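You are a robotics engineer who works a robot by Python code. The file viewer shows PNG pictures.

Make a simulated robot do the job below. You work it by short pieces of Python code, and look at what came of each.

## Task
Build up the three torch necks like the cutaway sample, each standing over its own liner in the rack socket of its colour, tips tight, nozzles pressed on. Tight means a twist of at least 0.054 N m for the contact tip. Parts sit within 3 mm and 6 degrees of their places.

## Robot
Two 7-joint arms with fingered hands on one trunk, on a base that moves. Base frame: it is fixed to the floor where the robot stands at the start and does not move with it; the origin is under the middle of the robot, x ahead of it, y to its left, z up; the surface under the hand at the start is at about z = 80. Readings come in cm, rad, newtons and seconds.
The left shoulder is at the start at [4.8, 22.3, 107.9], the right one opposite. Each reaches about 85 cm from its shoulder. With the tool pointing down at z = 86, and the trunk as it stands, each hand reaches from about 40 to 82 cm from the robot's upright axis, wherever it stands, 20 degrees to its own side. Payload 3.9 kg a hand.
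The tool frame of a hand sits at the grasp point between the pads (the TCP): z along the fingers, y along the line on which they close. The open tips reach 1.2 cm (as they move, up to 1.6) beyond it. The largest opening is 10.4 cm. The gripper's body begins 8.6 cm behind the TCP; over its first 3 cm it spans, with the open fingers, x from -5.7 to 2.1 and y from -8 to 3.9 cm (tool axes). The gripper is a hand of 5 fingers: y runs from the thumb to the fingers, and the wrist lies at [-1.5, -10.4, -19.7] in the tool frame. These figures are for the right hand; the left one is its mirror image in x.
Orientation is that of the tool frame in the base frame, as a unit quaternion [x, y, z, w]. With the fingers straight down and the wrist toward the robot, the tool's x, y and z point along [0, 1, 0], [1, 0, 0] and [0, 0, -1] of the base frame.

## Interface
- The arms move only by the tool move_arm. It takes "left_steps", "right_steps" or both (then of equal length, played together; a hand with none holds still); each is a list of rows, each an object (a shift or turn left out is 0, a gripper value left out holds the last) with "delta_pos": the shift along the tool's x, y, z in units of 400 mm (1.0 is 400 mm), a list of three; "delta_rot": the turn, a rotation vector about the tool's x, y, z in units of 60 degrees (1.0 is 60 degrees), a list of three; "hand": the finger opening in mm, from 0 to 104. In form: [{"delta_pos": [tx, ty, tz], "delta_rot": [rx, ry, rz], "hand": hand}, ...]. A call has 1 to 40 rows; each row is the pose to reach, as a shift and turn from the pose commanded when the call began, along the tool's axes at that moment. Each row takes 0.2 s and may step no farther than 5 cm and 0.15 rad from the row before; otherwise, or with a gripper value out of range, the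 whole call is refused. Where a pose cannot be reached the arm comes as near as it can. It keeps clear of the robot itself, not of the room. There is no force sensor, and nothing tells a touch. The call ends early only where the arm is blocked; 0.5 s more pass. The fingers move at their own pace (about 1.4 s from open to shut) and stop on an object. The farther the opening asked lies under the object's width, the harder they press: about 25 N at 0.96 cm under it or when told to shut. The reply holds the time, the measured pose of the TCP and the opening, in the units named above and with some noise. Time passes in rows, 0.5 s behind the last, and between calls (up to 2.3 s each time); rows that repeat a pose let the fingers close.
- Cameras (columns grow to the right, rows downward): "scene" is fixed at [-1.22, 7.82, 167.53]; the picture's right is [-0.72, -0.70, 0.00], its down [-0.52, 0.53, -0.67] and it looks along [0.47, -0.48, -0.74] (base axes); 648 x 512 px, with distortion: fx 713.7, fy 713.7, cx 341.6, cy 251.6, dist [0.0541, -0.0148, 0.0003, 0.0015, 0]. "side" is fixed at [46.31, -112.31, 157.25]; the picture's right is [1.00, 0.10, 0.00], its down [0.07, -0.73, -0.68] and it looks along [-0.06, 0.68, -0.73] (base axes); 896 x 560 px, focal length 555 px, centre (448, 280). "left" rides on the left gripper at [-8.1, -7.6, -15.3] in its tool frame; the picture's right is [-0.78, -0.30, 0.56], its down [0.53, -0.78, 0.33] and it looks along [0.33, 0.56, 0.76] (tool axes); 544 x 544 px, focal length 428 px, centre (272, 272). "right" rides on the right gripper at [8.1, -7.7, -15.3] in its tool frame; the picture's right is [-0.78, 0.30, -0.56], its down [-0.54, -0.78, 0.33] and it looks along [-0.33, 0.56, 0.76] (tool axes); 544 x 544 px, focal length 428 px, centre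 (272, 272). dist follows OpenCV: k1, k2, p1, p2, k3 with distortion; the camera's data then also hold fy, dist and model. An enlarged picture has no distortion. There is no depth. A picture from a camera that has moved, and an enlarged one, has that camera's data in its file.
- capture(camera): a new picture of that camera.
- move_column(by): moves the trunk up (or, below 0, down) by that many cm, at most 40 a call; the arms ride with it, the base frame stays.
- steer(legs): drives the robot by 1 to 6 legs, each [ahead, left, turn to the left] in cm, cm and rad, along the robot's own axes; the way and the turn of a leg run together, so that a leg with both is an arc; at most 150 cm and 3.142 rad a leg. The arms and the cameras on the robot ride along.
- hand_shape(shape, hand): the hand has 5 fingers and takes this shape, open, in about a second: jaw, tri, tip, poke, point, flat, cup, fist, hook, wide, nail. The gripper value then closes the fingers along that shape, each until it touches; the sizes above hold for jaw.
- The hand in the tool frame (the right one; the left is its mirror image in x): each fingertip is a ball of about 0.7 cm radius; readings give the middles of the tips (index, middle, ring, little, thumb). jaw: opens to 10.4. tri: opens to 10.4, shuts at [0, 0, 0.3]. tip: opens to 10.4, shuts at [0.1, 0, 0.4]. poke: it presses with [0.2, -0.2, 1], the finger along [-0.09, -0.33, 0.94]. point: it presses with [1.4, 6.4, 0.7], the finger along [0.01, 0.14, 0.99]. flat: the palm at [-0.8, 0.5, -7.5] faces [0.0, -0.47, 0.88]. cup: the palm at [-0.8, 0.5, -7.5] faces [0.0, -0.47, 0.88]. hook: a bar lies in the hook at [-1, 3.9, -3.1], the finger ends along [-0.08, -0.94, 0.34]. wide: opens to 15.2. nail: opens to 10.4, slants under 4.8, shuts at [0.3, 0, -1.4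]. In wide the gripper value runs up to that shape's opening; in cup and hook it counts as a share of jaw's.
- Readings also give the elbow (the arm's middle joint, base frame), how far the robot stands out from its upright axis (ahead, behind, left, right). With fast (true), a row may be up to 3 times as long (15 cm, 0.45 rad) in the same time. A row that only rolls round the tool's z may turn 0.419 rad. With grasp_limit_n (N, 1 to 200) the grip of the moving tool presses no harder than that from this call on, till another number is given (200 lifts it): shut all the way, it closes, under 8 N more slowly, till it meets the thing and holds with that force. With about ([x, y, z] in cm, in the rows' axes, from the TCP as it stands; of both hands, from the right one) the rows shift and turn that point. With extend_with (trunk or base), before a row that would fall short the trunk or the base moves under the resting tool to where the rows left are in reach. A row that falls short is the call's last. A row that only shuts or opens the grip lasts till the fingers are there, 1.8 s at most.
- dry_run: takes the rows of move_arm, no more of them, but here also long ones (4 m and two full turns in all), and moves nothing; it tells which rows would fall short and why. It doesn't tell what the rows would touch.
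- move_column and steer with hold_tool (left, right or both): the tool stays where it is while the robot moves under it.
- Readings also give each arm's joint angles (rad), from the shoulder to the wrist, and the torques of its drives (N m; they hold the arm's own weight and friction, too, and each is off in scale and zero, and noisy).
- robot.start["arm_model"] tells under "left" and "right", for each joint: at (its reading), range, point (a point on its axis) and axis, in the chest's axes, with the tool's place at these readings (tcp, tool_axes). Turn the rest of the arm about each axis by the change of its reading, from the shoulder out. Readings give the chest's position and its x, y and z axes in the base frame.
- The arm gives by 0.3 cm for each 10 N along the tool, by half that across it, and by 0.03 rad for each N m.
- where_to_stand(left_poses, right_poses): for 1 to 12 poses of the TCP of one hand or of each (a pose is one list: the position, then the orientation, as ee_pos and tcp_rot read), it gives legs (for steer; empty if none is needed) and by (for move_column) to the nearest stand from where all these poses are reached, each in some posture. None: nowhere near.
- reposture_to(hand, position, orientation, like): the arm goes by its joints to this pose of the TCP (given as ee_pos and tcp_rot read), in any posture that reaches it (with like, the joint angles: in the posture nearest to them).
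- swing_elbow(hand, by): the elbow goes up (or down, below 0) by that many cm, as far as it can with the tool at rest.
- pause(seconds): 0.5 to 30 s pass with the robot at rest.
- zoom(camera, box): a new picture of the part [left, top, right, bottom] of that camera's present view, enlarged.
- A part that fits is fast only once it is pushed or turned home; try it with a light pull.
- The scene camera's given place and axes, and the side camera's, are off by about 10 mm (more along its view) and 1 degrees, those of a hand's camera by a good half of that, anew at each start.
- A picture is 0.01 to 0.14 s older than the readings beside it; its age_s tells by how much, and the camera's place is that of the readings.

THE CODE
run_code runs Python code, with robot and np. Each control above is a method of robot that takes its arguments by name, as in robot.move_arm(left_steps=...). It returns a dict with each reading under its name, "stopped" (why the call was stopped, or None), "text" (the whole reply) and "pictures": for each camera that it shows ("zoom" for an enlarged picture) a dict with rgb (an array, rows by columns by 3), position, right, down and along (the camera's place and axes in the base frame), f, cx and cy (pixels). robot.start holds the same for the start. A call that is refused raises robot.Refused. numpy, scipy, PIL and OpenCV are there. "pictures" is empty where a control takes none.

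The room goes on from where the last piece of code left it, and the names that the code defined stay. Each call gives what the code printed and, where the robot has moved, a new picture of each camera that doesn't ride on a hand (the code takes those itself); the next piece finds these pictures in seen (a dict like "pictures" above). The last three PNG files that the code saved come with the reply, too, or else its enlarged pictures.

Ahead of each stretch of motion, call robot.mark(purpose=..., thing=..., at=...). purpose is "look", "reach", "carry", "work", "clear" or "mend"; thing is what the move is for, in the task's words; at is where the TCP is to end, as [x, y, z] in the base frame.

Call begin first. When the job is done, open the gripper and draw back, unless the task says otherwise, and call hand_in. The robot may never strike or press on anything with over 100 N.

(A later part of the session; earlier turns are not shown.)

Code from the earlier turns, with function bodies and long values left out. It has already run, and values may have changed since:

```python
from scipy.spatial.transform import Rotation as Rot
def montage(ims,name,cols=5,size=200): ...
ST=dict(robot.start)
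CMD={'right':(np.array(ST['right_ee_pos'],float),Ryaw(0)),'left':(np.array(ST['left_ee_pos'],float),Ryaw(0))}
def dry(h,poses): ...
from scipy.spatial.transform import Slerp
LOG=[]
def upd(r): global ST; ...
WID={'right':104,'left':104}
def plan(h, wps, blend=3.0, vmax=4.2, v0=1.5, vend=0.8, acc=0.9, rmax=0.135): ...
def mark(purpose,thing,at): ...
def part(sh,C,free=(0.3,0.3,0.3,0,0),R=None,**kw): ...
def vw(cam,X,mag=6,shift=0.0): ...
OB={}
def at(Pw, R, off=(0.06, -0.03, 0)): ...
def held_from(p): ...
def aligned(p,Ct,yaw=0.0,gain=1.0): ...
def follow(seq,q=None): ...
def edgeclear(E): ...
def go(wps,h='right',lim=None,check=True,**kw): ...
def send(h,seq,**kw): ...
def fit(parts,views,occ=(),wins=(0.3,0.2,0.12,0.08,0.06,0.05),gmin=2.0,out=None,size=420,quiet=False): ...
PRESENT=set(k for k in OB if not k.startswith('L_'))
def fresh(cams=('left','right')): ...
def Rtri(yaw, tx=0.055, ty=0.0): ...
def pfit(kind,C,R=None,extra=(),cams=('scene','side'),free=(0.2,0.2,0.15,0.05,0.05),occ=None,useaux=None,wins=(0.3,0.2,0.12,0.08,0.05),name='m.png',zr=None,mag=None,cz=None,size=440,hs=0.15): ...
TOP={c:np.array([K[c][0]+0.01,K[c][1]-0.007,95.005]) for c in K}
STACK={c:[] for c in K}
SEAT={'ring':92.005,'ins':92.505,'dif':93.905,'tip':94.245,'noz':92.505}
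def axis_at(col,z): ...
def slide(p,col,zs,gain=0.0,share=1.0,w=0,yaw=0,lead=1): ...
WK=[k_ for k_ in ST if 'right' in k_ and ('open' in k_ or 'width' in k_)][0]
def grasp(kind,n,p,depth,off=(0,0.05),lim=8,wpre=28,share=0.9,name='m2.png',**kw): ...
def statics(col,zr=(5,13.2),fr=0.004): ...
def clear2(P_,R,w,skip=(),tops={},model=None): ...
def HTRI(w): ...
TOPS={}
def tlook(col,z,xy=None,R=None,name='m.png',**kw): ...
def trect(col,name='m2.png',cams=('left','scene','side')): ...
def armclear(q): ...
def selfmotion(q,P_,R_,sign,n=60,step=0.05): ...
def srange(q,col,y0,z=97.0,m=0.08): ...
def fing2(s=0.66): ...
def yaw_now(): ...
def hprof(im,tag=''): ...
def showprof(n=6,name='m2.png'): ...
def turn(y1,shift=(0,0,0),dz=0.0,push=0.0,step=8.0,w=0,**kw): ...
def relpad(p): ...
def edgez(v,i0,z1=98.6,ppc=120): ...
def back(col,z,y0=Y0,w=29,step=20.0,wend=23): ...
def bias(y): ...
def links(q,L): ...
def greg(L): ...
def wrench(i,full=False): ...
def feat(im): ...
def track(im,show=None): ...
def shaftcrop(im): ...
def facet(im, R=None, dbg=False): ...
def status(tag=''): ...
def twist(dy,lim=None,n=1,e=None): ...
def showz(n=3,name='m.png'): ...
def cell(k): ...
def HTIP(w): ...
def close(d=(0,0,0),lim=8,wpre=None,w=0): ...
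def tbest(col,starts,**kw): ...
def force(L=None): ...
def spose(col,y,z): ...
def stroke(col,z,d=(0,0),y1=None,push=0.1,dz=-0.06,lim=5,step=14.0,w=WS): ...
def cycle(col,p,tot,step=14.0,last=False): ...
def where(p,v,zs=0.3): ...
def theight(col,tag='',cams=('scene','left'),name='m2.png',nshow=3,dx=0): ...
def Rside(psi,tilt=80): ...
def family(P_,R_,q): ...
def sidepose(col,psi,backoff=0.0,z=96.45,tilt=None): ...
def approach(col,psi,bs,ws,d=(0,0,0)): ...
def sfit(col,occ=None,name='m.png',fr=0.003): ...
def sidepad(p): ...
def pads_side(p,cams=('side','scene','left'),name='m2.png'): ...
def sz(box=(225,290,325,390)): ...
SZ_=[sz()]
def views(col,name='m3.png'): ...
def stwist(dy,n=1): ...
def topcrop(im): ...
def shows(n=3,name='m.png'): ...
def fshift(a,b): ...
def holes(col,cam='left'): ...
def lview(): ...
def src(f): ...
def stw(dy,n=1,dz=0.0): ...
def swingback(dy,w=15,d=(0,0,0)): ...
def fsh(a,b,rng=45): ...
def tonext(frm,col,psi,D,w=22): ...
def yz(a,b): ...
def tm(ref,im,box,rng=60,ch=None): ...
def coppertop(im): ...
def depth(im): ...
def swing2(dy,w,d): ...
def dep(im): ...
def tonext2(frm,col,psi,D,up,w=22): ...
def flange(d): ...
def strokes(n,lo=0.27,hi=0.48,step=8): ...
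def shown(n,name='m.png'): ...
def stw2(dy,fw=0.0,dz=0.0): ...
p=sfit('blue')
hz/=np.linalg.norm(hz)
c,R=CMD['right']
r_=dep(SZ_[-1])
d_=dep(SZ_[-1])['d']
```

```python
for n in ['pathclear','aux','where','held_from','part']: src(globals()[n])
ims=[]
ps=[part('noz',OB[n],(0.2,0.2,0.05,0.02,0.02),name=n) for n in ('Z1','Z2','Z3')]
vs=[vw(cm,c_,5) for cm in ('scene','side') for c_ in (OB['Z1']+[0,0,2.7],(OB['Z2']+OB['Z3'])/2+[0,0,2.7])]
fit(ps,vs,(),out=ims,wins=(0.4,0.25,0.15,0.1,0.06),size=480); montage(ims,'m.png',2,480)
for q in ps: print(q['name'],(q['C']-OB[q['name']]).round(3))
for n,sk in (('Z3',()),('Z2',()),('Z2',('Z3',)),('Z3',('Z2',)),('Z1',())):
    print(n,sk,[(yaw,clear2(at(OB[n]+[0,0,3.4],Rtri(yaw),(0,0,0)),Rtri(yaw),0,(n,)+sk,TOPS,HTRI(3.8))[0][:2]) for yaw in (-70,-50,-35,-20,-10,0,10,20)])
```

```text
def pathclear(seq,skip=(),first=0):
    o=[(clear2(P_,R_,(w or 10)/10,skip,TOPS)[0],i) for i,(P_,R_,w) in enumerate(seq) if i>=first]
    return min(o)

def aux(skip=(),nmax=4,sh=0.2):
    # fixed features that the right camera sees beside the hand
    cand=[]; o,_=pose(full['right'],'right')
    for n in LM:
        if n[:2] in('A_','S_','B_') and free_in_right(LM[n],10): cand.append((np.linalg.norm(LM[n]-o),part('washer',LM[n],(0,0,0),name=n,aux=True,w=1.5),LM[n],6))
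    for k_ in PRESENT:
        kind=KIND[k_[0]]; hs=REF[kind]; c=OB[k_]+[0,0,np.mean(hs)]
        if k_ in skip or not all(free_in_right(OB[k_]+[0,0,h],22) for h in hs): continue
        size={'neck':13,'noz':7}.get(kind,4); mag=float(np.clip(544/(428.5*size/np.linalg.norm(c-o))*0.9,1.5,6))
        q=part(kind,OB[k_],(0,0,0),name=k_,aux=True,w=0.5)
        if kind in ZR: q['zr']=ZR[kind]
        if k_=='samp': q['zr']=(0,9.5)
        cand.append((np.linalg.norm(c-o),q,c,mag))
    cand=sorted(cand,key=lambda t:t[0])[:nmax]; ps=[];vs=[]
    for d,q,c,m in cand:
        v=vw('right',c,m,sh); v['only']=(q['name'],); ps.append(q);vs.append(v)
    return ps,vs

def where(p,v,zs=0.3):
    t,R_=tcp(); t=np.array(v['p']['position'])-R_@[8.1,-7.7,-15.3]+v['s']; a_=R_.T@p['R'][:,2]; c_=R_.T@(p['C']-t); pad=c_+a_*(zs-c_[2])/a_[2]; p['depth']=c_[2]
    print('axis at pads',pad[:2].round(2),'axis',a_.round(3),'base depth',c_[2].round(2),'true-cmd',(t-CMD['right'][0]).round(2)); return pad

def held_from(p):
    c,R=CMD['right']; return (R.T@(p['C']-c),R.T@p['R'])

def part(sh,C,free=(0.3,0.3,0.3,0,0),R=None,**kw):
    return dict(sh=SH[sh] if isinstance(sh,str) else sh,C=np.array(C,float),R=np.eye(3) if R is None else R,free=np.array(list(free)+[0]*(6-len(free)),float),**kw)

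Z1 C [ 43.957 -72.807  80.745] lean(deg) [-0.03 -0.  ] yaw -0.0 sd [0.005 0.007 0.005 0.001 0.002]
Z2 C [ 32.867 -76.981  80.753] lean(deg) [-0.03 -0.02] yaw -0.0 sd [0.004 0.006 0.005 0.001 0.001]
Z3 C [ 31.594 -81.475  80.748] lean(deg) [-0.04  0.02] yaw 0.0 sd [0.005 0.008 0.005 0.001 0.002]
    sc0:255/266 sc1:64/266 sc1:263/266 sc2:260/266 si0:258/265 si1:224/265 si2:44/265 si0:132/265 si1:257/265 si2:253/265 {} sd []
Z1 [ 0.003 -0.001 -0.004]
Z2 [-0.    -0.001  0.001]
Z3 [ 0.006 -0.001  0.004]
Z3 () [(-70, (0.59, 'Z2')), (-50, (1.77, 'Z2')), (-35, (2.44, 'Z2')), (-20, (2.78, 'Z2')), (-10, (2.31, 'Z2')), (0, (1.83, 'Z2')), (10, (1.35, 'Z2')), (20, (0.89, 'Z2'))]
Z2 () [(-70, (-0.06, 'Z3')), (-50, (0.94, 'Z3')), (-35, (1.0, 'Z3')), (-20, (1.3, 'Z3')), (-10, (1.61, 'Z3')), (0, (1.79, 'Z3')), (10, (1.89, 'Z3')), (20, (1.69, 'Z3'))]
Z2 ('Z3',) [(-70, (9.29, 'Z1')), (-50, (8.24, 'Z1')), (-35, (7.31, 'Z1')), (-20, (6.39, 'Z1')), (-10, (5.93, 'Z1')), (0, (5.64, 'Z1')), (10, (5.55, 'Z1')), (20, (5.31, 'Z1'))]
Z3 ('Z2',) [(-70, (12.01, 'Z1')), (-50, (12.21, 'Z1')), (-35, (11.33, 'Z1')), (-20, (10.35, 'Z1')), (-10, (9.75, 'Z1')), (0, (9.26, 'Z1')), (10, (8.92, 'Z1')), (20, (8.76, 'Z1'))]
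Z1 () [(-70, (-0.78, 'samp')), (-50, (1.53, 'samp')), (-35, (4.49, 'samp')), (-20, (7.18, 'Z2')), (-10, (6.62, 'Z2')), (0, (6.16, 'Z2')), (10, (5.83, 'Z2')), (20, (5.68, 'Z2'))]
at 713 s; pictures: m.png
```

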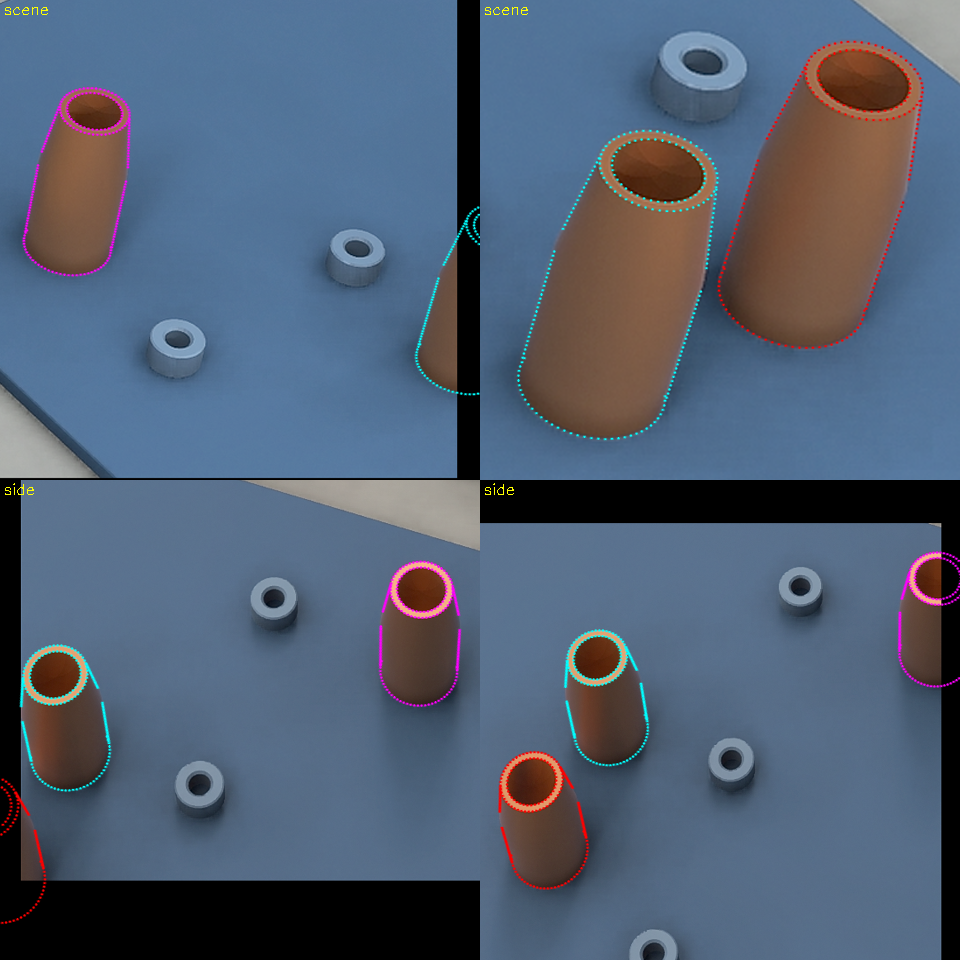

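```python
c0,R=CMD['right']; z_=R[:,2]; hz=z_.copy(); hz[2]=0; hz/=np.linalg.norm(hz)
c=c0+[0,0,1.0]-0.35*hz
pre=[(c,R,0),(c,R,22)]
WID['right']=22; CMD['right']=(c,R)
Rm=Slerp([0,1],Rot.from_matrix(np.array([R,Rtri(-15)])))([0.3]).as_matrix()[0]
Pm=np.array([46.0,-41.0,101.0])
seq=plan('right',[(c-3.5*z_,R,26),(Pm,Rm,50)],blend=2.0,v0=1.0,vend=1.2); CMD['right']=(c0,R); WID['right']=0
seq=pre+seq
print([clear2(P_,R_,0,(),TOPS,HTIP(max(w_,20)/10))[0] for i,(P_,R_,w_) in enumerate(seq)])
print(clear2(Pm,Rm,0,(),TOPS,HTRI(10.4)))
print(dry('right',[(a,b) for a,b,w_ in seq])[:200])
fl=follow(seq); print([(E.round(1).tolist(),round(float(edgeclear(E)),1)) for q,E in fl],fl[-1][0].round(2))
```

```text
[(0.04, 'blue', 0), (0.07, 'blue', 0), (0.45, 'blue', 0), (1.89, 'blue', 0), (2.99, 'blue', 9), (3.97, 'red', 0), (4.27, 'red', 0), (4.92, 'red', 0), (5.51, 'red', 0), (5.89, 'red', 0)]
[(6.09, 'red', 0), (6.29, 'yellow', 3), (9.2, 'blue', 10)]
every row is in reach
right fingertips at the last pose, as now bent (base frame): [[46.5, -41.9, 101.0], [40.8, -41.7, 104.1], [39.2, -42.1, 103.2], [38.2, -42.4, 102.5], [45.8, -40.2, 100.7]]
[([15.3, -32.4, 82.6], 7.5), ([15.3, -32.4, 82.6], 7.5), ([14.9, -32.5, 82.5], 7.8), ([14.2, -32.8, 82.3], 8.5), ([13.4, -34.7, 82.8], 9.0), ([12.4, -37.4, 83.8], 9.5), ([11.5, -39.9, 85.1], 10.2), ([10.8, -41.7, 86.2], 10.9), ([10.3, -42.8, 87.0], 11.5), ([10.0, -43.5, 87.5], 11.8)] [ 0.27  0.7   0.24  2.41  0.13 -1.65  1.56]
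at 713 s; pictures: scene, side
```

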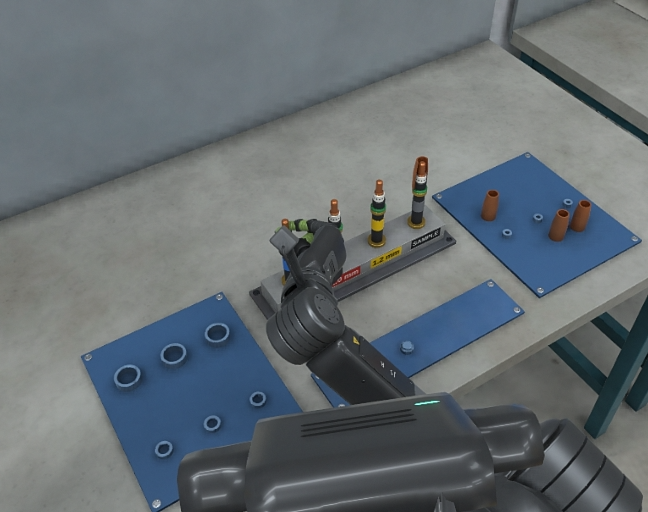

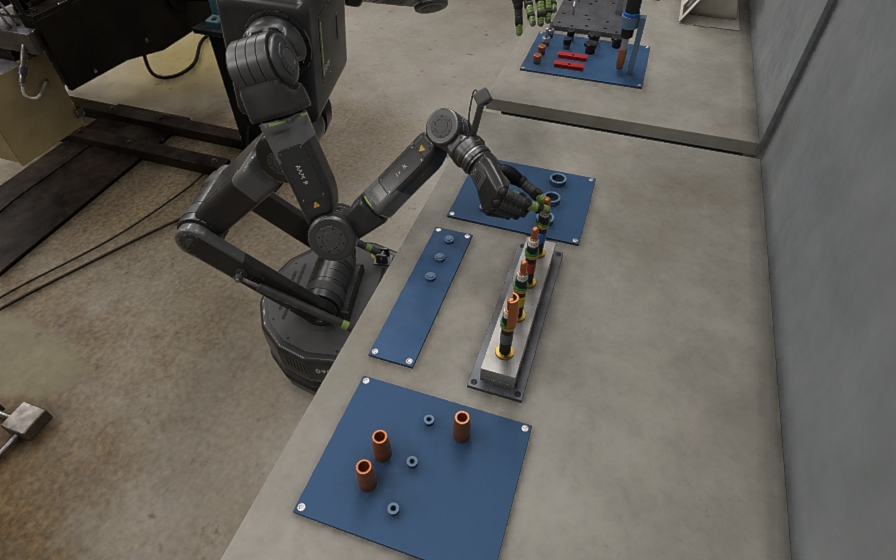

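```python
qm=fl[-1][0]; sv=(CMD['right'],WID['right']); CMD['right']=(Pm,Rm); WID['right']=104
RZ=Rtri(-15); tg=at(OB['Z3']+[0,0,3.4],RZ,(0,0,0))
Rv=Slerp([0,1],Rot.from_matrix(np.array([Rm,RZ])))([0.65]).as_matrix()[0]
s2=plan('right',[(np.array([39.5,-62,98]),Rv,60),(tg+[0,0,6],RZ,38),(tg,RZ,38)],blend=4,v0=1.0,vend=0.4,acc=0.7); CMD['right'],WID['right']=sv
f2=follow(s2,qm); print(len(s2),[(round(float(edgeclear(E)),1)) for q,E in f2]); print([q.round(2).tolist() for q,E in f2][::4],f2[-1][0].round(2),f2[-1][1].round(1))
print([(L['right_ee_pos'],L['right_joint angles'],L['right_elbow']) for L in LOG if L.get('right_ee_pos') and L['right_ee_pos'][1]<-72][-12::5])
mark('clear','contact tip',Pm)
send('right',seq); print(ST['right_elbow'])
upd(robot.hand_shape(shape='tri',hand='right')); WID['right']=104; fresh()
for col in ('blue','red','yellow'): theight(col,col)
```

```text
18 [12.5, 13.7, 15.4, 17.4, 19.1, 20.4, 21.5, 22.3, 22.8, 23.2, 23.6, 24.1, 24.7, 25.2, 24.6, 23.9, 23.5, 23.4]
[[0.24, 0.72, 0.28, 2.4, 0.18, -1.63, 1.53], [-0.03, 0.88, 0.74, 2.16, 0.71, -1.39, 1.0], [-0.16, 1.05, 0.96, 1.64, 1.11, -1.33, 0.18], [-0.11, 1.25, 0.84, 0.95, 1.35, -1.26, -0.57], [0.08, 1.27, 0.53, 0.67, 1.48, -1.13, -0.84]] [ 0.09  1.26  0.52  0.66  1.48 -1.13 -0.85] [  5.4 -53.5 102.6]
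[([26.92, -80.37, 82.02], [1.799, 1.831, -1.936, 1.36, 0.939, -0.939, 1.164], [-2.6, -54.28, 108.58]), ([35.75, -84.65, 83.03], [1.253, 1.422, -1.414, 0.815, 1.079, -0.927, 1.094], [10.02, -54.37, 109.03])]
t 716.6 right pos [ 45.8  -40.98 100.86] err [-0.2   0.02 -0.14] roterr(deg) [ 0.233 -0.203 -0.054] w 4.97 q [0.276, 0.695, 0.237, 2.428, 0.129, -1.663, 1.56]
[10.22, -43.65, 87.07]
top 97.830 diffuser edge 93.044 rel 4.786
top 97.772 diffuser edge 93.003 rel 4.769
top 98.589 diffuser edge 93.045 rel 5.544
at 717 s; pictures: scene, side, m2.png
```

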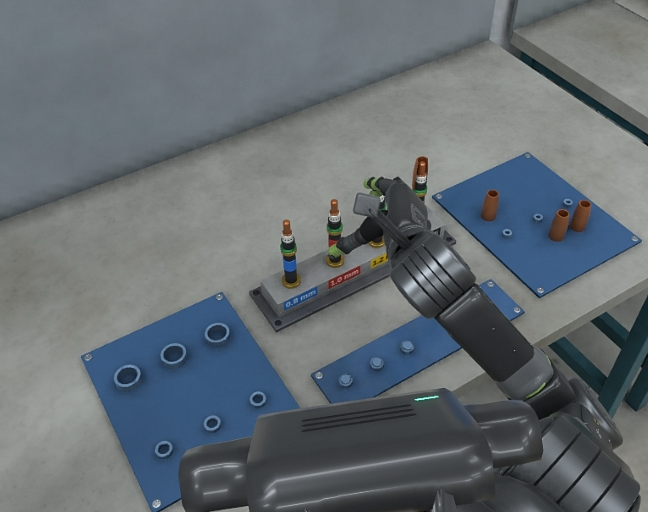

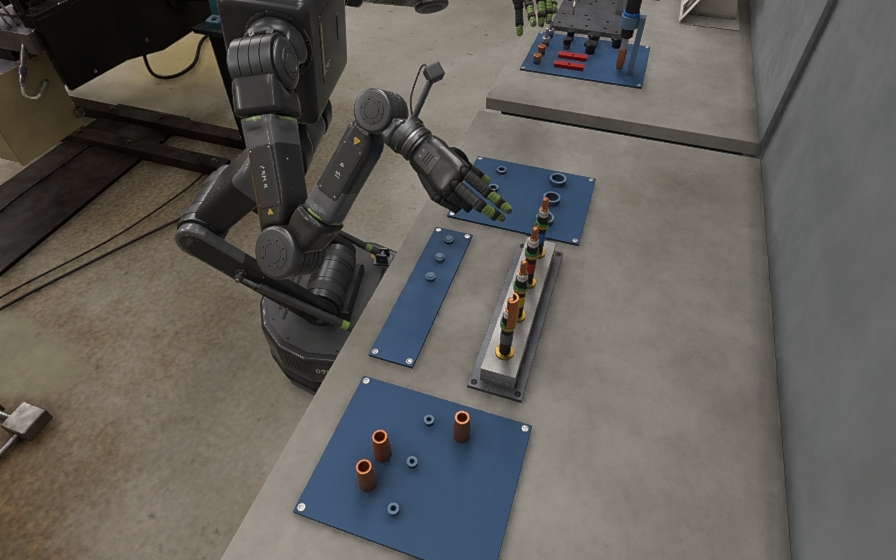

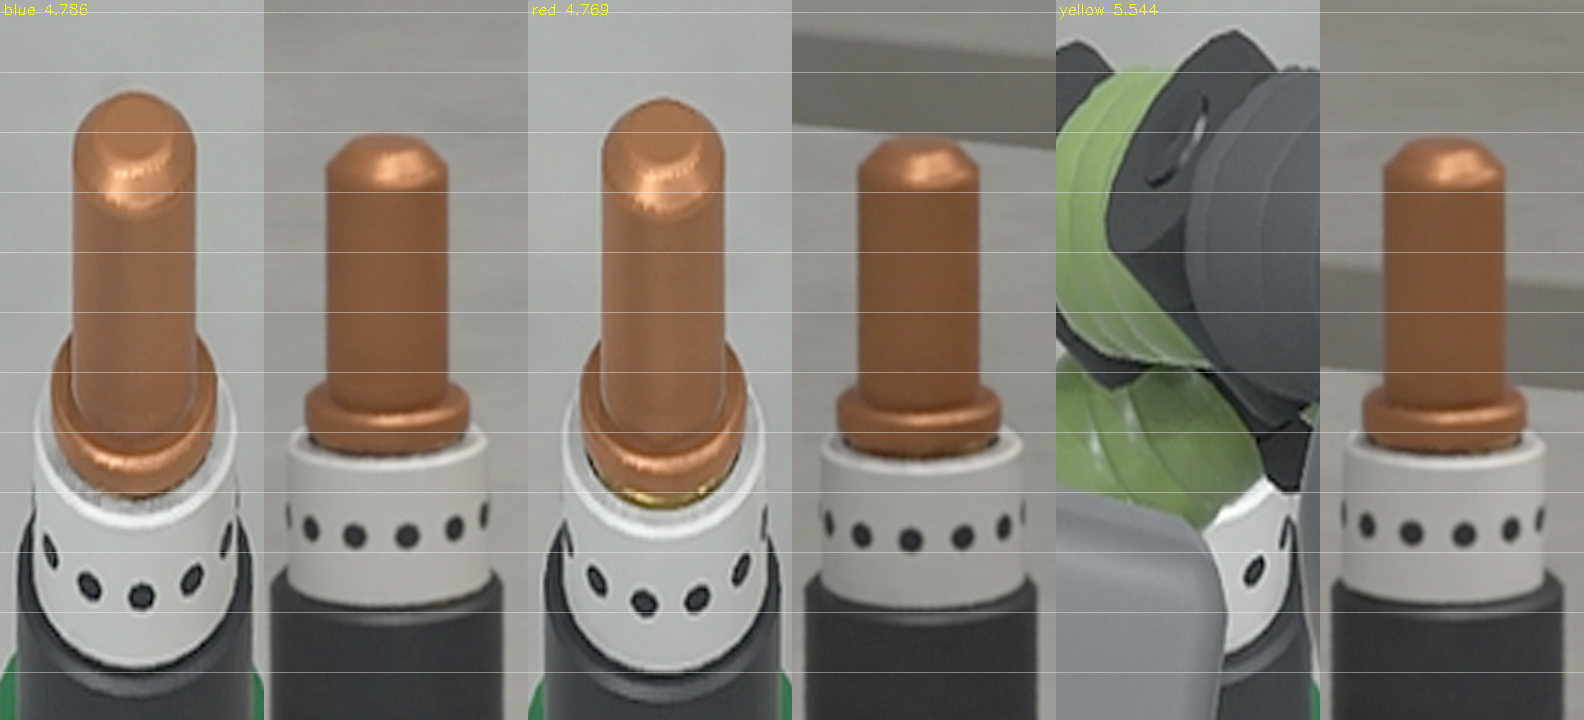

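```python
RZ=Rtri(-15); OFFZ=(0,0.1,0); BZ=np.array([-0.07,0.13,0.03])
tg=at(OB['Z3']+[0,0,3.2],RZ,OFFZ)-BZ
wps=[(np.array([39.5,-62,98]),Rv,60),(tg+[0,0,6],RZ,40),(tg,RZ,38)]; kw=dict(blend=4,v0=1.0,vend=0.4,acc=0.7)
seq=plan('right',wps,**kw)
print([clear2(P_,R_,w/10,('Z3',),TOPS)[0] for P_,R_,w in seq])
print([clear2(P_,R_,w/10,('Z2','Z1'),TOPS)[0] for P_,R_,w in seq][-7:])
print(dry('right',[(a,b) for a,b,w_ in seq])[:600])
```

```text
[(5.88, 'yellow', 3), (5.25, 'yellow', 3), (4.76, 'yellow', 3), (4.77, 'yellow', 0), (4.21, 'samp', 3), (3.45, 'samp', 0), (3.69, 'samp', 0), (5.41, 'samp', 0), (8.35, 'samp', 0), (9.1, 'Z1', 3), (7.72, 'Z2', 10), (5.11, 'Z2', 10), (4.02, 'Z2', 10), (3.57, 'Z2', 0), (2.92, 'Z2', 0), (2.73, 'Z2', 0), (2.64, 'Z2', 0), (2.64, 'Z2', 0)]
[(7.27, 'Z3', 10), (4.39, 'Z3', 10), (2.33, 'Z3', 10), (0.81, 'Z3', 10), (0.63, 'Z3', 10), (0.49, 'Z3', 10), (0.49, 'Z3', 10)]
every row is in reach
right fingertips at the last pose, as now bent (base frame): [[37.1, -82.2, 83.8], [36.4, -83.8, 83.6], [29.7, -83.7, 89.3], [29.3, -84.8, 89.9], [25.7, -80.0, 83.2]]
at 717 s; pictures: scene, side
```

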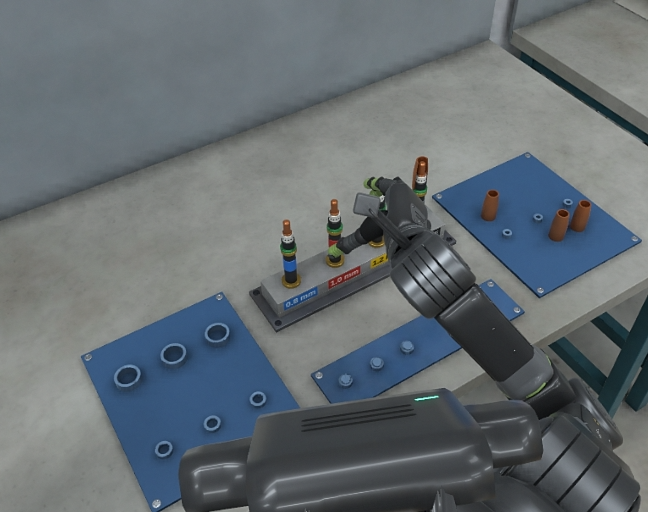

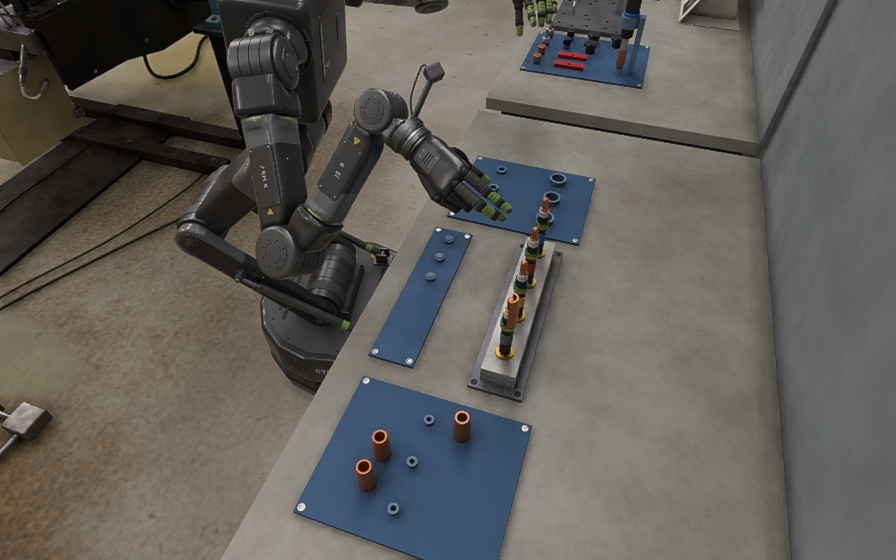

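```python
wps=[(np.array([39.5,-62,98]),Rv,60),(tg+[0,0,6],RZ,46),(tg,RZ,44)]
mark('reach','nozzle',tg); go(wps,**kw); fresh(); print(ST['right_elbow'],ST['right_fingertips'])
p=pfit('noz',OB['Z3'],useaux=('Z3',),free=(0.05,0.05,0.03,0.01,0.01),wins=(0.4,0.3,0.2,0.12,0.08,0.05),hs=0.25)
```

```text
t 722.1 right pos [ 31.37 -81.56  83.75] err [-0.191  0.018 -0.158] roterr(deg) [ 0.304 -0.242 -0.105] w 4.5 q [0.052, 1.227, 0.646, 0.717, 1.395, -1.164, -0.826]
[4.83, -53.64, 101.15] [[0.86, 2.94, 0.35], [-0.87, 2.91, 0.43], [-2.52, -0.77, -5.48], [-3.65, -0.75, -6.15], [-0.01, -3.04, 0.37]]
noz C [ 31.602 -81.47   80.744] lean(deg) [-0.03 -0.  ] yaw -0.0 sd [0.006 0.009 0.008 0.001 0.002]
    ri0:256/263 sc0:257/266 si0:63/255 ri1:260/263 ri2:261/264 {'right': [-0.12, 0.12, 0.05]} sd [0.007 0.006 0.01 ]
axis at pads [0.04 0.5 ] axis [ 0.006  0.057 -0.998] base depth 3.1 true-cmd [-0.47  0.2  -0.09]
at 722 s; pictures: scene, side, m.png
```

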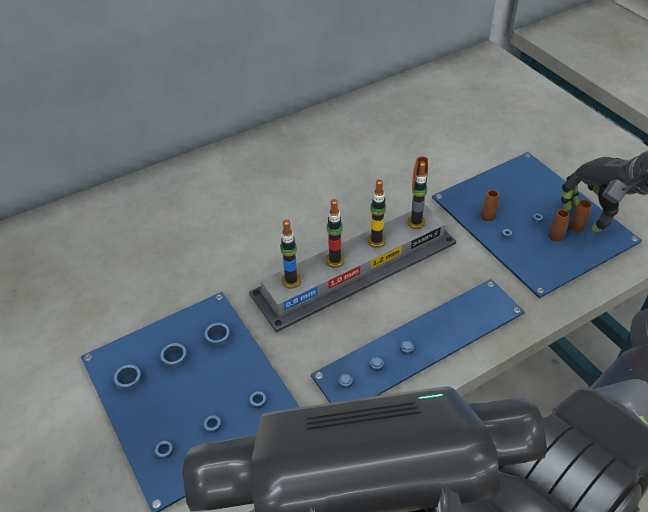

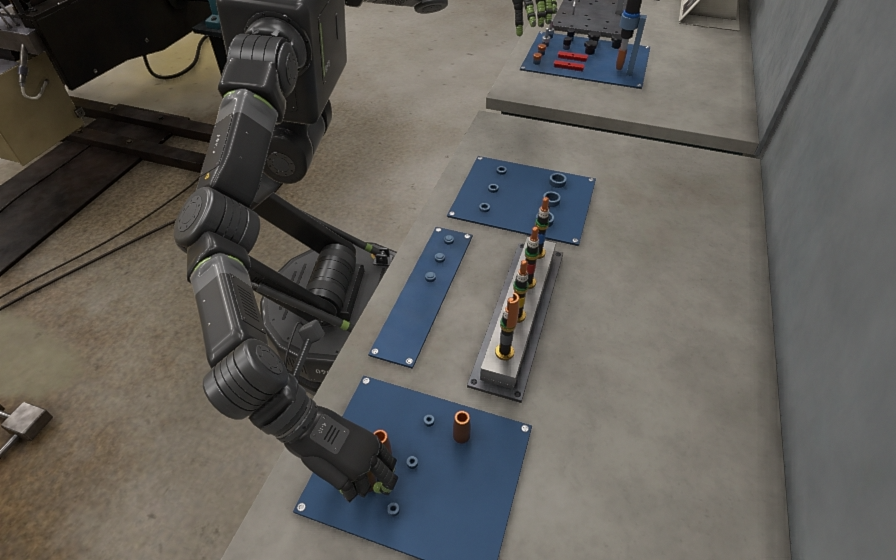

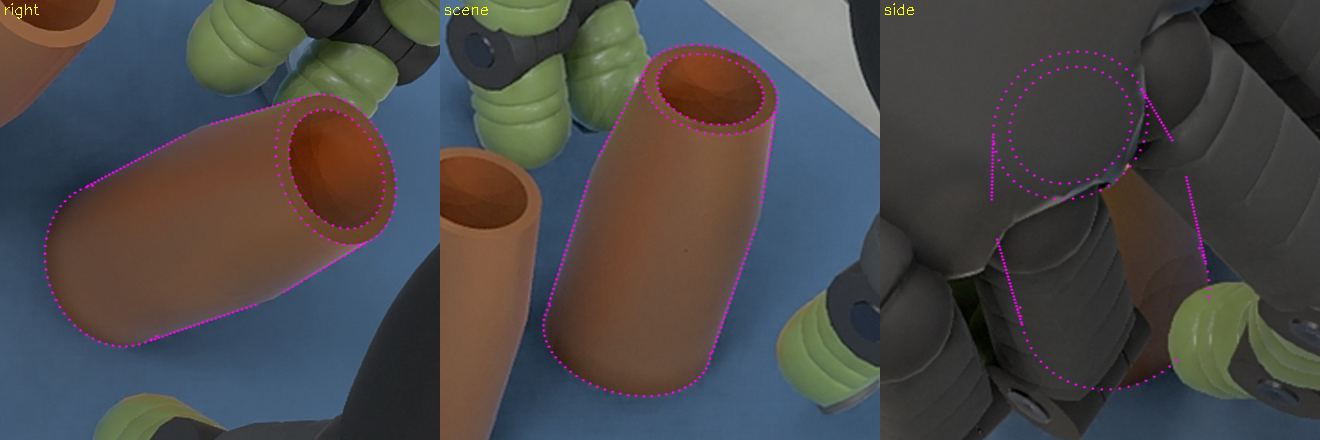

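```python
q=grasp('noz','Z3',p,3.15,off=(0,0.1),lim=12,wpre=34,share=0.9,cams=('scene',),free=(0.15,0.15,0.05,0.03,0.03))
```

```text
shift [ 0.35 -0.06  0.07]
t 723.9 right pos [ 31.5  -81.69  83.79] err [-0.414 -0.053 -0.19 ] roterr(deg) [ 0.304 -0.242 -0.105] w 1.88 q [0.089, 1.234, 0.609, 0.7, 1.398, -1.161, -0.829]
[[0.94, 1.44, 0.44], [-0.96, 1.55, 0.39], [-2.54, -0.68, -6.11], [-3.62, -0.81, -6.71], [0.05, -1.8, 0.3]]
noz C [ 31.525 -81.464  80.747] lean(deg) [-0.11  0.64] yaw 0.0 sd [0.01  0.018 0.021 0.002 0.002]
    ri0:205/212 sc0:211/221 ri1:261/262 ri2:262/264 {'right': [-0.34, 0.07, 0.06]} sd [0.008 0.006 0.011]
axis at pads [0.04 0.06] axis [ 0.016  0.053 -0.998] base depth 3.09 true-cmd [-0.48  0.18 -0.14]
moved 0.06 w 1.88
at 724 s; pictures: scene, side, m2.png
```

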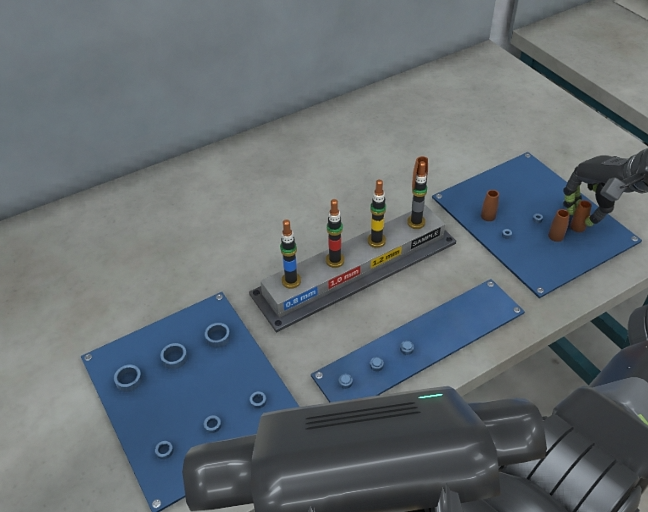

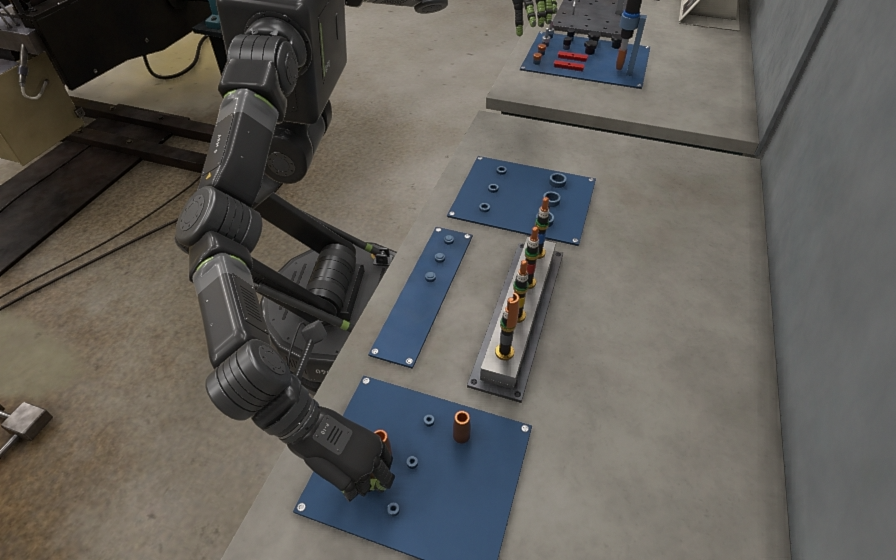

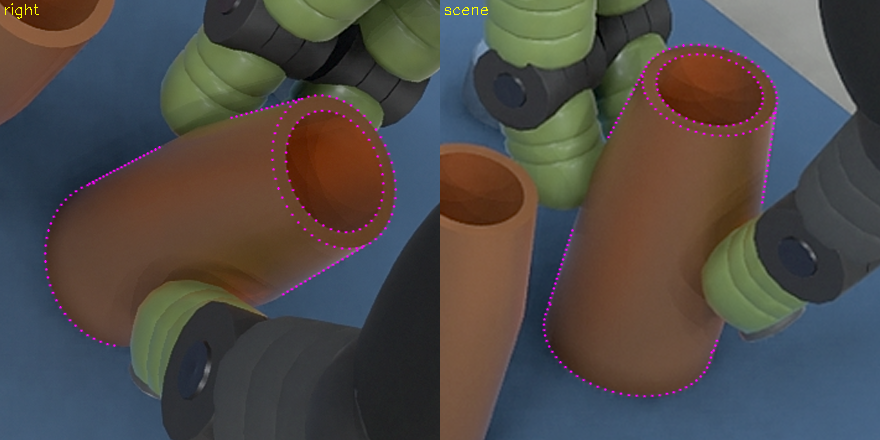

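```python
def carry2(kind,col,p,thing,lift,zs,zv,via,yaw,n,comp=(0,0,0),gain=0.6,back=5.0,vmax=3.8,blend=3.0,run=True):
    C=p['C']; t=TOP[col]+np.array(comp); wf=aligned(p,[t[0],t[1],zs],yaw,gain)
    last=np.array(via[-1][0][:2]); d=last-t[:2]; d/=np.linalg.norm(d)
    wps=[aligned(p,C+[0,0,lift],gain=0)]+[aligned(p,v_[0],yaw*v_[1],gain) for v_ in via]
    wps+=[aligned(p,[t[0]+d[0]*back,t[1]+d[1]*back,zv],yaw*0.95,gain),aligned(p,[t[0],t[1],zv],yaw,gain),wf]
    kw=dict(blend=blend,v0=0.6,vend=0.35,acc=0.6,vmax=vmax); seq=plan('right',wps,**kw)
    H=held_from(p); ax=H[1][:,2]; M=HTRI(ST[WK])+[(tuple(H[0]+ax*0.9),tuple(H[0]+ax*4.1),1.35)]
    cl=[clear2(P_,R_,0,(n,),TOPS,M)[0] for P_,R_,w in seq]; print([(c_[0],c_[1]) for c_ in cl])
    fl=follow(seq); print('elbow',[round(float(edgeclear(E))) for q_,E in fl],fl[-1][0].round(2),fl[-1][1].round(1))
    print(dry('right',[(a,b) for a,b,w_ in seq])[:100])
    if run:
        assert min(cl[:-4])[0]>0.6
        mark('carry',thing,wf[0]-[0,0,zs-SEAT[kind]]); go(wps,**kw); PRESENT.discard(n); print(ST['right_fingertips'],ST['right_elbow']); fresh()
ARG=dict(lift=7.5,zs=98.0,zv=99.3,via=[((37,-66,94),0.4),((44,-46,99),0.8)],yaw=22,n='Z3',comp=(-0.2,0.03,0))
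carry2('noz','blue',q,'nozzle',run=False,**ARG)
```

```text
[(2.0, 'Z2'), (2.01, 'Z2'), (2.22, 'Z2'), (2.39, 'Z2'), (2.8, 'Z2'), (4.11, 'Z2'), (6.62, 'Z2'), (9.69, 'Z1'), (7.76, 'samp'), (5.9, 'samp'), (4.93, 'samp'), (5.17, 'samp'), (6.17, 'yellow'), (6.28, 'yellow'), (6.41, 'red'), (4.4, 'red'), (3.6, 'red'), (2.93, 'blue'), (1.63, 'blue'), (1.24, 'blue'), (0.39, 'blue'), (0.05, 'blue')]
elbow [23, 23, 24, 25, 25, 24, 24, 24, 24, 24, 24, 25, 26, 28, 32, 36, 39, 40, 41, 41, 41, 41] [-0.51  2.14  0.53  1.7   1.75 -0.71  0.42] [ 15.7 -49.2 125.6]
every row is in reach
right fingertips at the last pose, as now bent (base frame): [[56.2, -35.3, 10
at 724 s; pictures: scene, side
```

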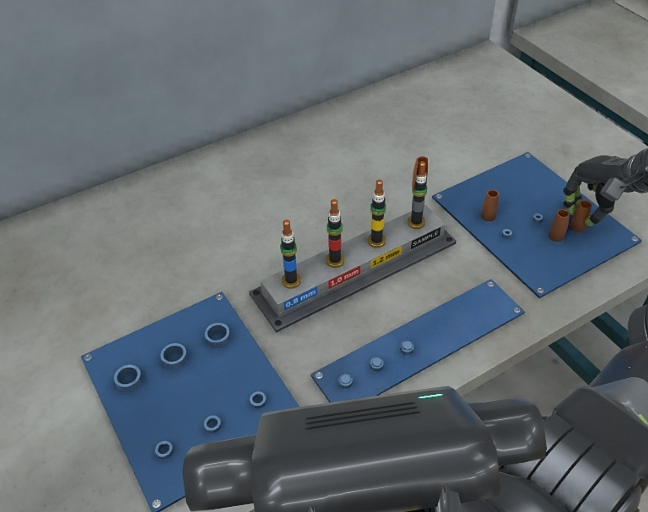

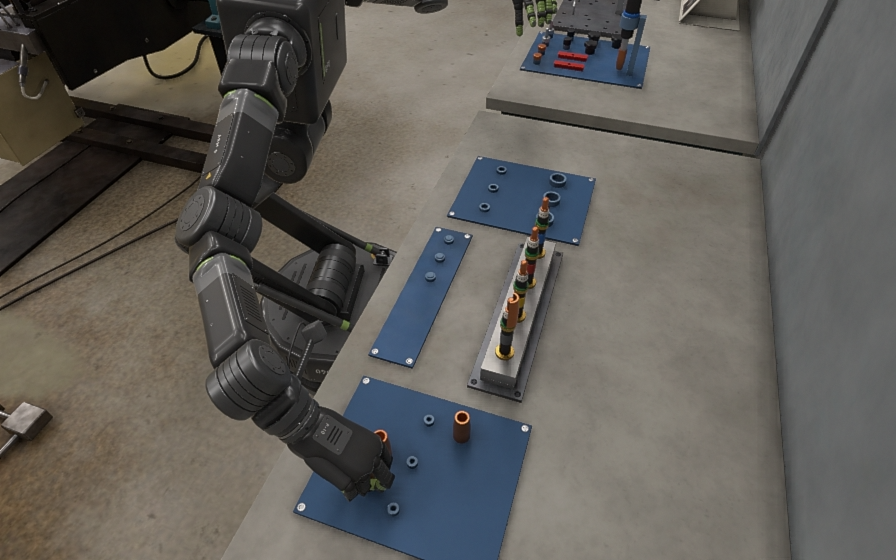

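```python
carry2('noz','blue',q,'nozzle',**ARG)
def nlook(col,z,xy=None,wins=(0.5,0.35,0.2,0.12,0.08,0.05),name='m.png',R=None,free=(0.35,0.35,0.25,0.05,0.05),cams=('scene','side','left'),fr=0.004):
    a=axis_at(col,z); c=a.copy()
    if xy is not None: c[:2]=xy
    st=statics(col,zr=(5,13.2) if z>95 else (4,9.9),fr=fr)
    if z<=95: st=st[:2]
    p=pfit('noz',c,R=R,extra=st,cams=cams,free=free,wins=wins,size=520,mag=2.4,cz=1.2,name=name,hs=0.25)
    p['neck']=st[0]; n_=st[0]; p['off']=p['C']-axis_at(col,p['C'][2]); top=n_['C']+13*n_['R'][:,2]; l=n_['R'].T@(p['C']-n_['C'])
    print('off axis',p['off'][:2].round(3),'z',p['C'][2].round(3),'above seat',(p['C'][2]-SEAT['noz']).round(3),'neck top pushed',(top-TOP[col]).round(2),'in neck',l[:2].round(2)); return p
print([k for k,_ in STACK['blue']],[k for k,_ in STACK['red']],[k for k,_ in STACK['yellow']])
p=nlook('blue',98.1)
```

```text
[(2.0, 'Z2'), (2.01, 'Z2'), (2.22, 'Z2'), (2.39, 'Z2'), (2.8, 'Z2'), (4.11, 'Z2'), (6.62, 'Z2'), (9.69, 'Z1'), (7.76, 'samp'), (5.9, 'samp'), (4.93, 'samp'), (5.17, 'samp'), (6.17, 'yellow'), (6.28, 'yellow'), (6.41, 'red'), (4.4, 'red'), (3.6, 'red'), (2.93, 'blue'), (1.63, 'blue'), (1.24, 'blue'), (0.39, 'blue'), (0.05, 'blue')]
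elbow [23, 23, 24, 25, 25, 24, 24, 24, 24, 24, 24, 25, 26, 28, 32, 36, 39, 40, 41, 41, 41, 41] [-0.51  2.14  0.53  1.7   1.75 -0.71  0.42] [ 15.7 -49.2 125.6]
every row is in reach
right fingertips at the last pose, as now bent (base frame): [[56.2, -35.3, 10
t 729.3 right pos [ 54.73 -36.58 101.19] err [-0.268 -0.239 -0.041] roterr(deg) [ 0.143 -0.434 -0.095] w 1.83 q [-0.517, 2.112, 0.559, 1.719, 1.712, -0.73, 0.442]
[[0.94, 1.44, 0.44], [-0.96, 1.55, 0.39], [-2.48, -0.53, -6.59], [-3.74, -0.64, -7.04], [0.13, -1.82, 0.37]] [15.36, -49.85, 124.9]
['ring', 'ins', 'dif', 'tip'] ['ring', 'ins', 'dif', 'tip'] ['ring', 'ins', 'dif', 'tip']
noz C [ 54.812 -36.49   98.231] lean(deg) [0.01 0.4 ] yaw -0.0 sd [0.005 0.007 0.005 0.001 0.002]
neck C [ 54.717 -36.283  82.006] lean(deg) [ 0.25 -0.38] yaw 0.0 sd [0. 0.]
    ri0:200/207 ri1:164/223 ri2:63/101 ri3:89/100 ri4:90/108 ri5:44/52 sc0:204/209 sc1:66/260 sc2:83/104 sc3:98/110 sc4:93/108 sc5:61/80 si0:135/224 si1:121/267 si2:69/106 si3:81/111 si4:79/109 si5:63/82 le0:180/230 le1:47/265 le2:49/107 le3:98/110 le4:89/103 le5:69/105 {'left': [-0.06, 0.06, 0.1], 'right': [-0.17, -0.06, 0.11]} sd [0.012 0.042 0.013 0.01  0.008 0.02 ]
axis at pads [-0.04  0.07] axis [ 0.015  0.061 -0.998] base depth 3.16 true-cmd [-0.28 -0.1   0.16]
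off axis [ 0.052 -0.143] z 98.231 above seat 5.726 neck top pushed [ 0.01 -0.03  0.  ] in neck [ 0.02 -0.1 ]
at 729 s; pictures: scene, side, m.png
```

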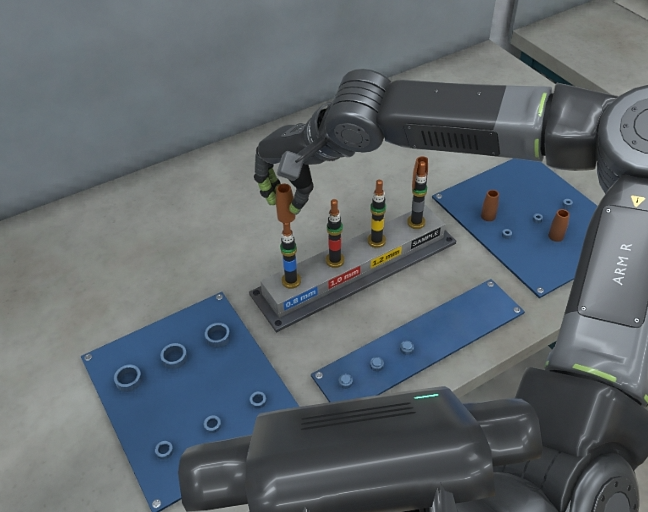

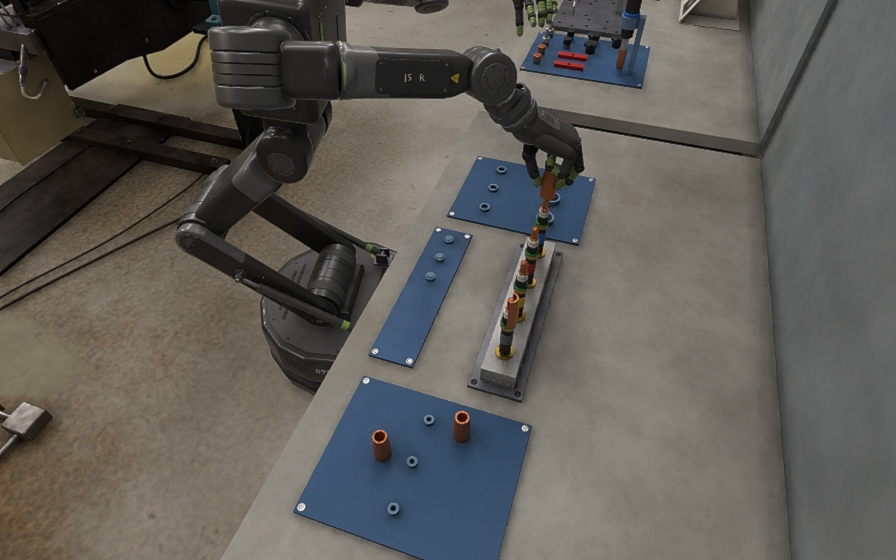

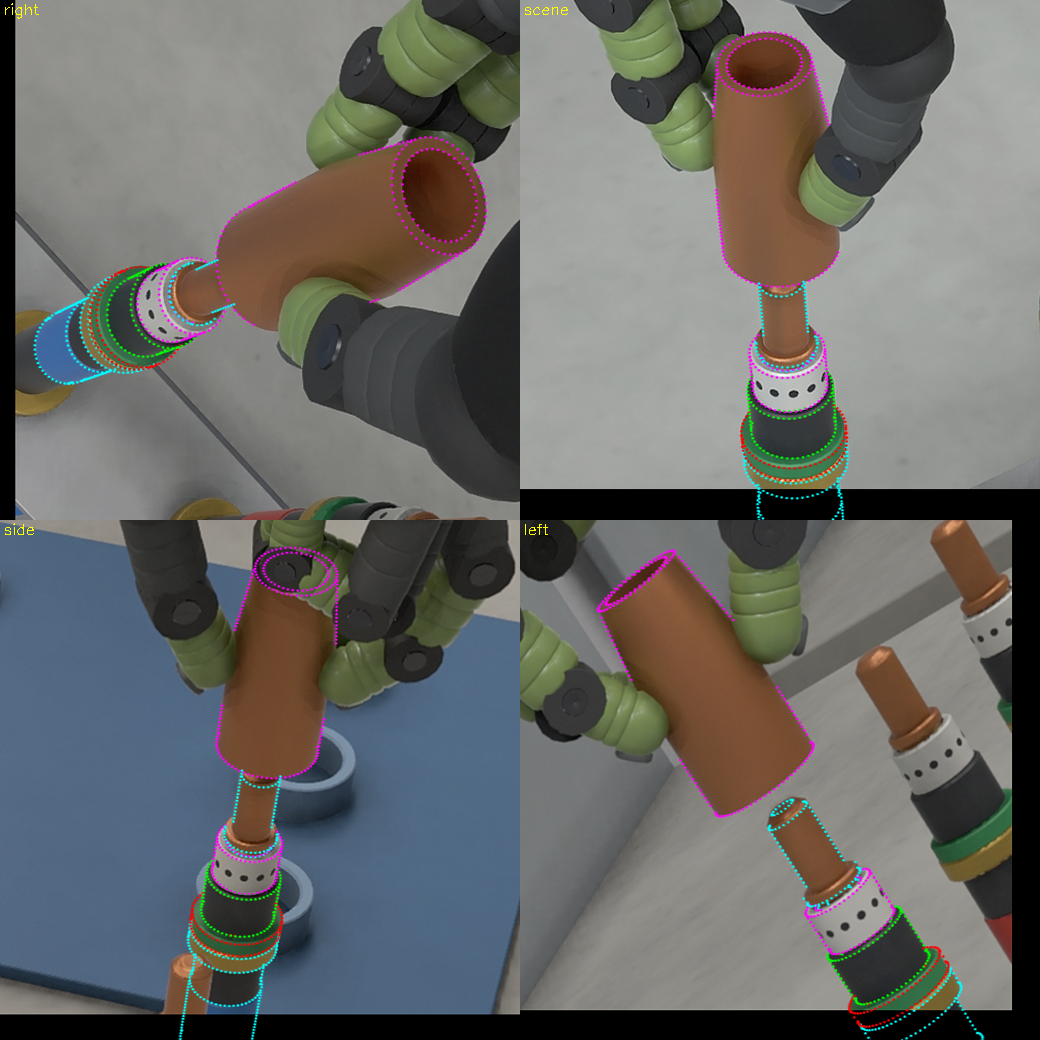

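```python
slide(p,'blue',[97.6,96.6,95.7,95.1,94.6,94.2],gain=0.8,share=0.85,lead=2); F0=force(); print(F0.round(1))
p=nlook('blue',94.2,wins=(0.3,0.2,0.12,0.08,0.05))
```

```text
t 730.8 right pos [ 54.78 -36.36  97.18] err [-0.162 -0.14  -0.021] roterr(deg) [ 0.201  0.001 -0.082] w 1.83 q [-0.583, 2.108, 0.524, 1.745, 1.635, -0.639, 0.506]
[-0.3 -0.4 -0.6]
noz C [ 54.762 -36.309  94.135] lean(deg) [0.49 0.08] yaw -0.0 sd [0.005 0.007 0.005 0.001 0.002]
neck C [ 54.717 -36.283  82.006] lean(deg) [ 0.37 -0.46] yaw 0.0 sd [0. 0.]
    ri0:201/206 ri1:167/236 ri2:75/116 sc0:202/212 sc1:228/262 sc2:93/139 si0:131/225 si1:152/265 si2:105/147 le0:193/229 le1:199/272 le2:60/129 {'left': [-0.06, 0.07, 0.09], 'right': [-0.07, 0.03, 0.17]} sd [0.013 0.049 0.017 0.013 0.009 0.023]
axis at pads [-0.04  0.04] axis [ 0.016  0.062 -0.998] base depth 3.14 true-cmd [-0.22 -0.06  0.08]
off axis [0.013 0.022] z 94.135 above seat 1.63 neck top pushed [ 0.04 -0.05  0.  ] in neck [-0.03  0.07]
at 731 s; pictures: scene, side, m.png
```

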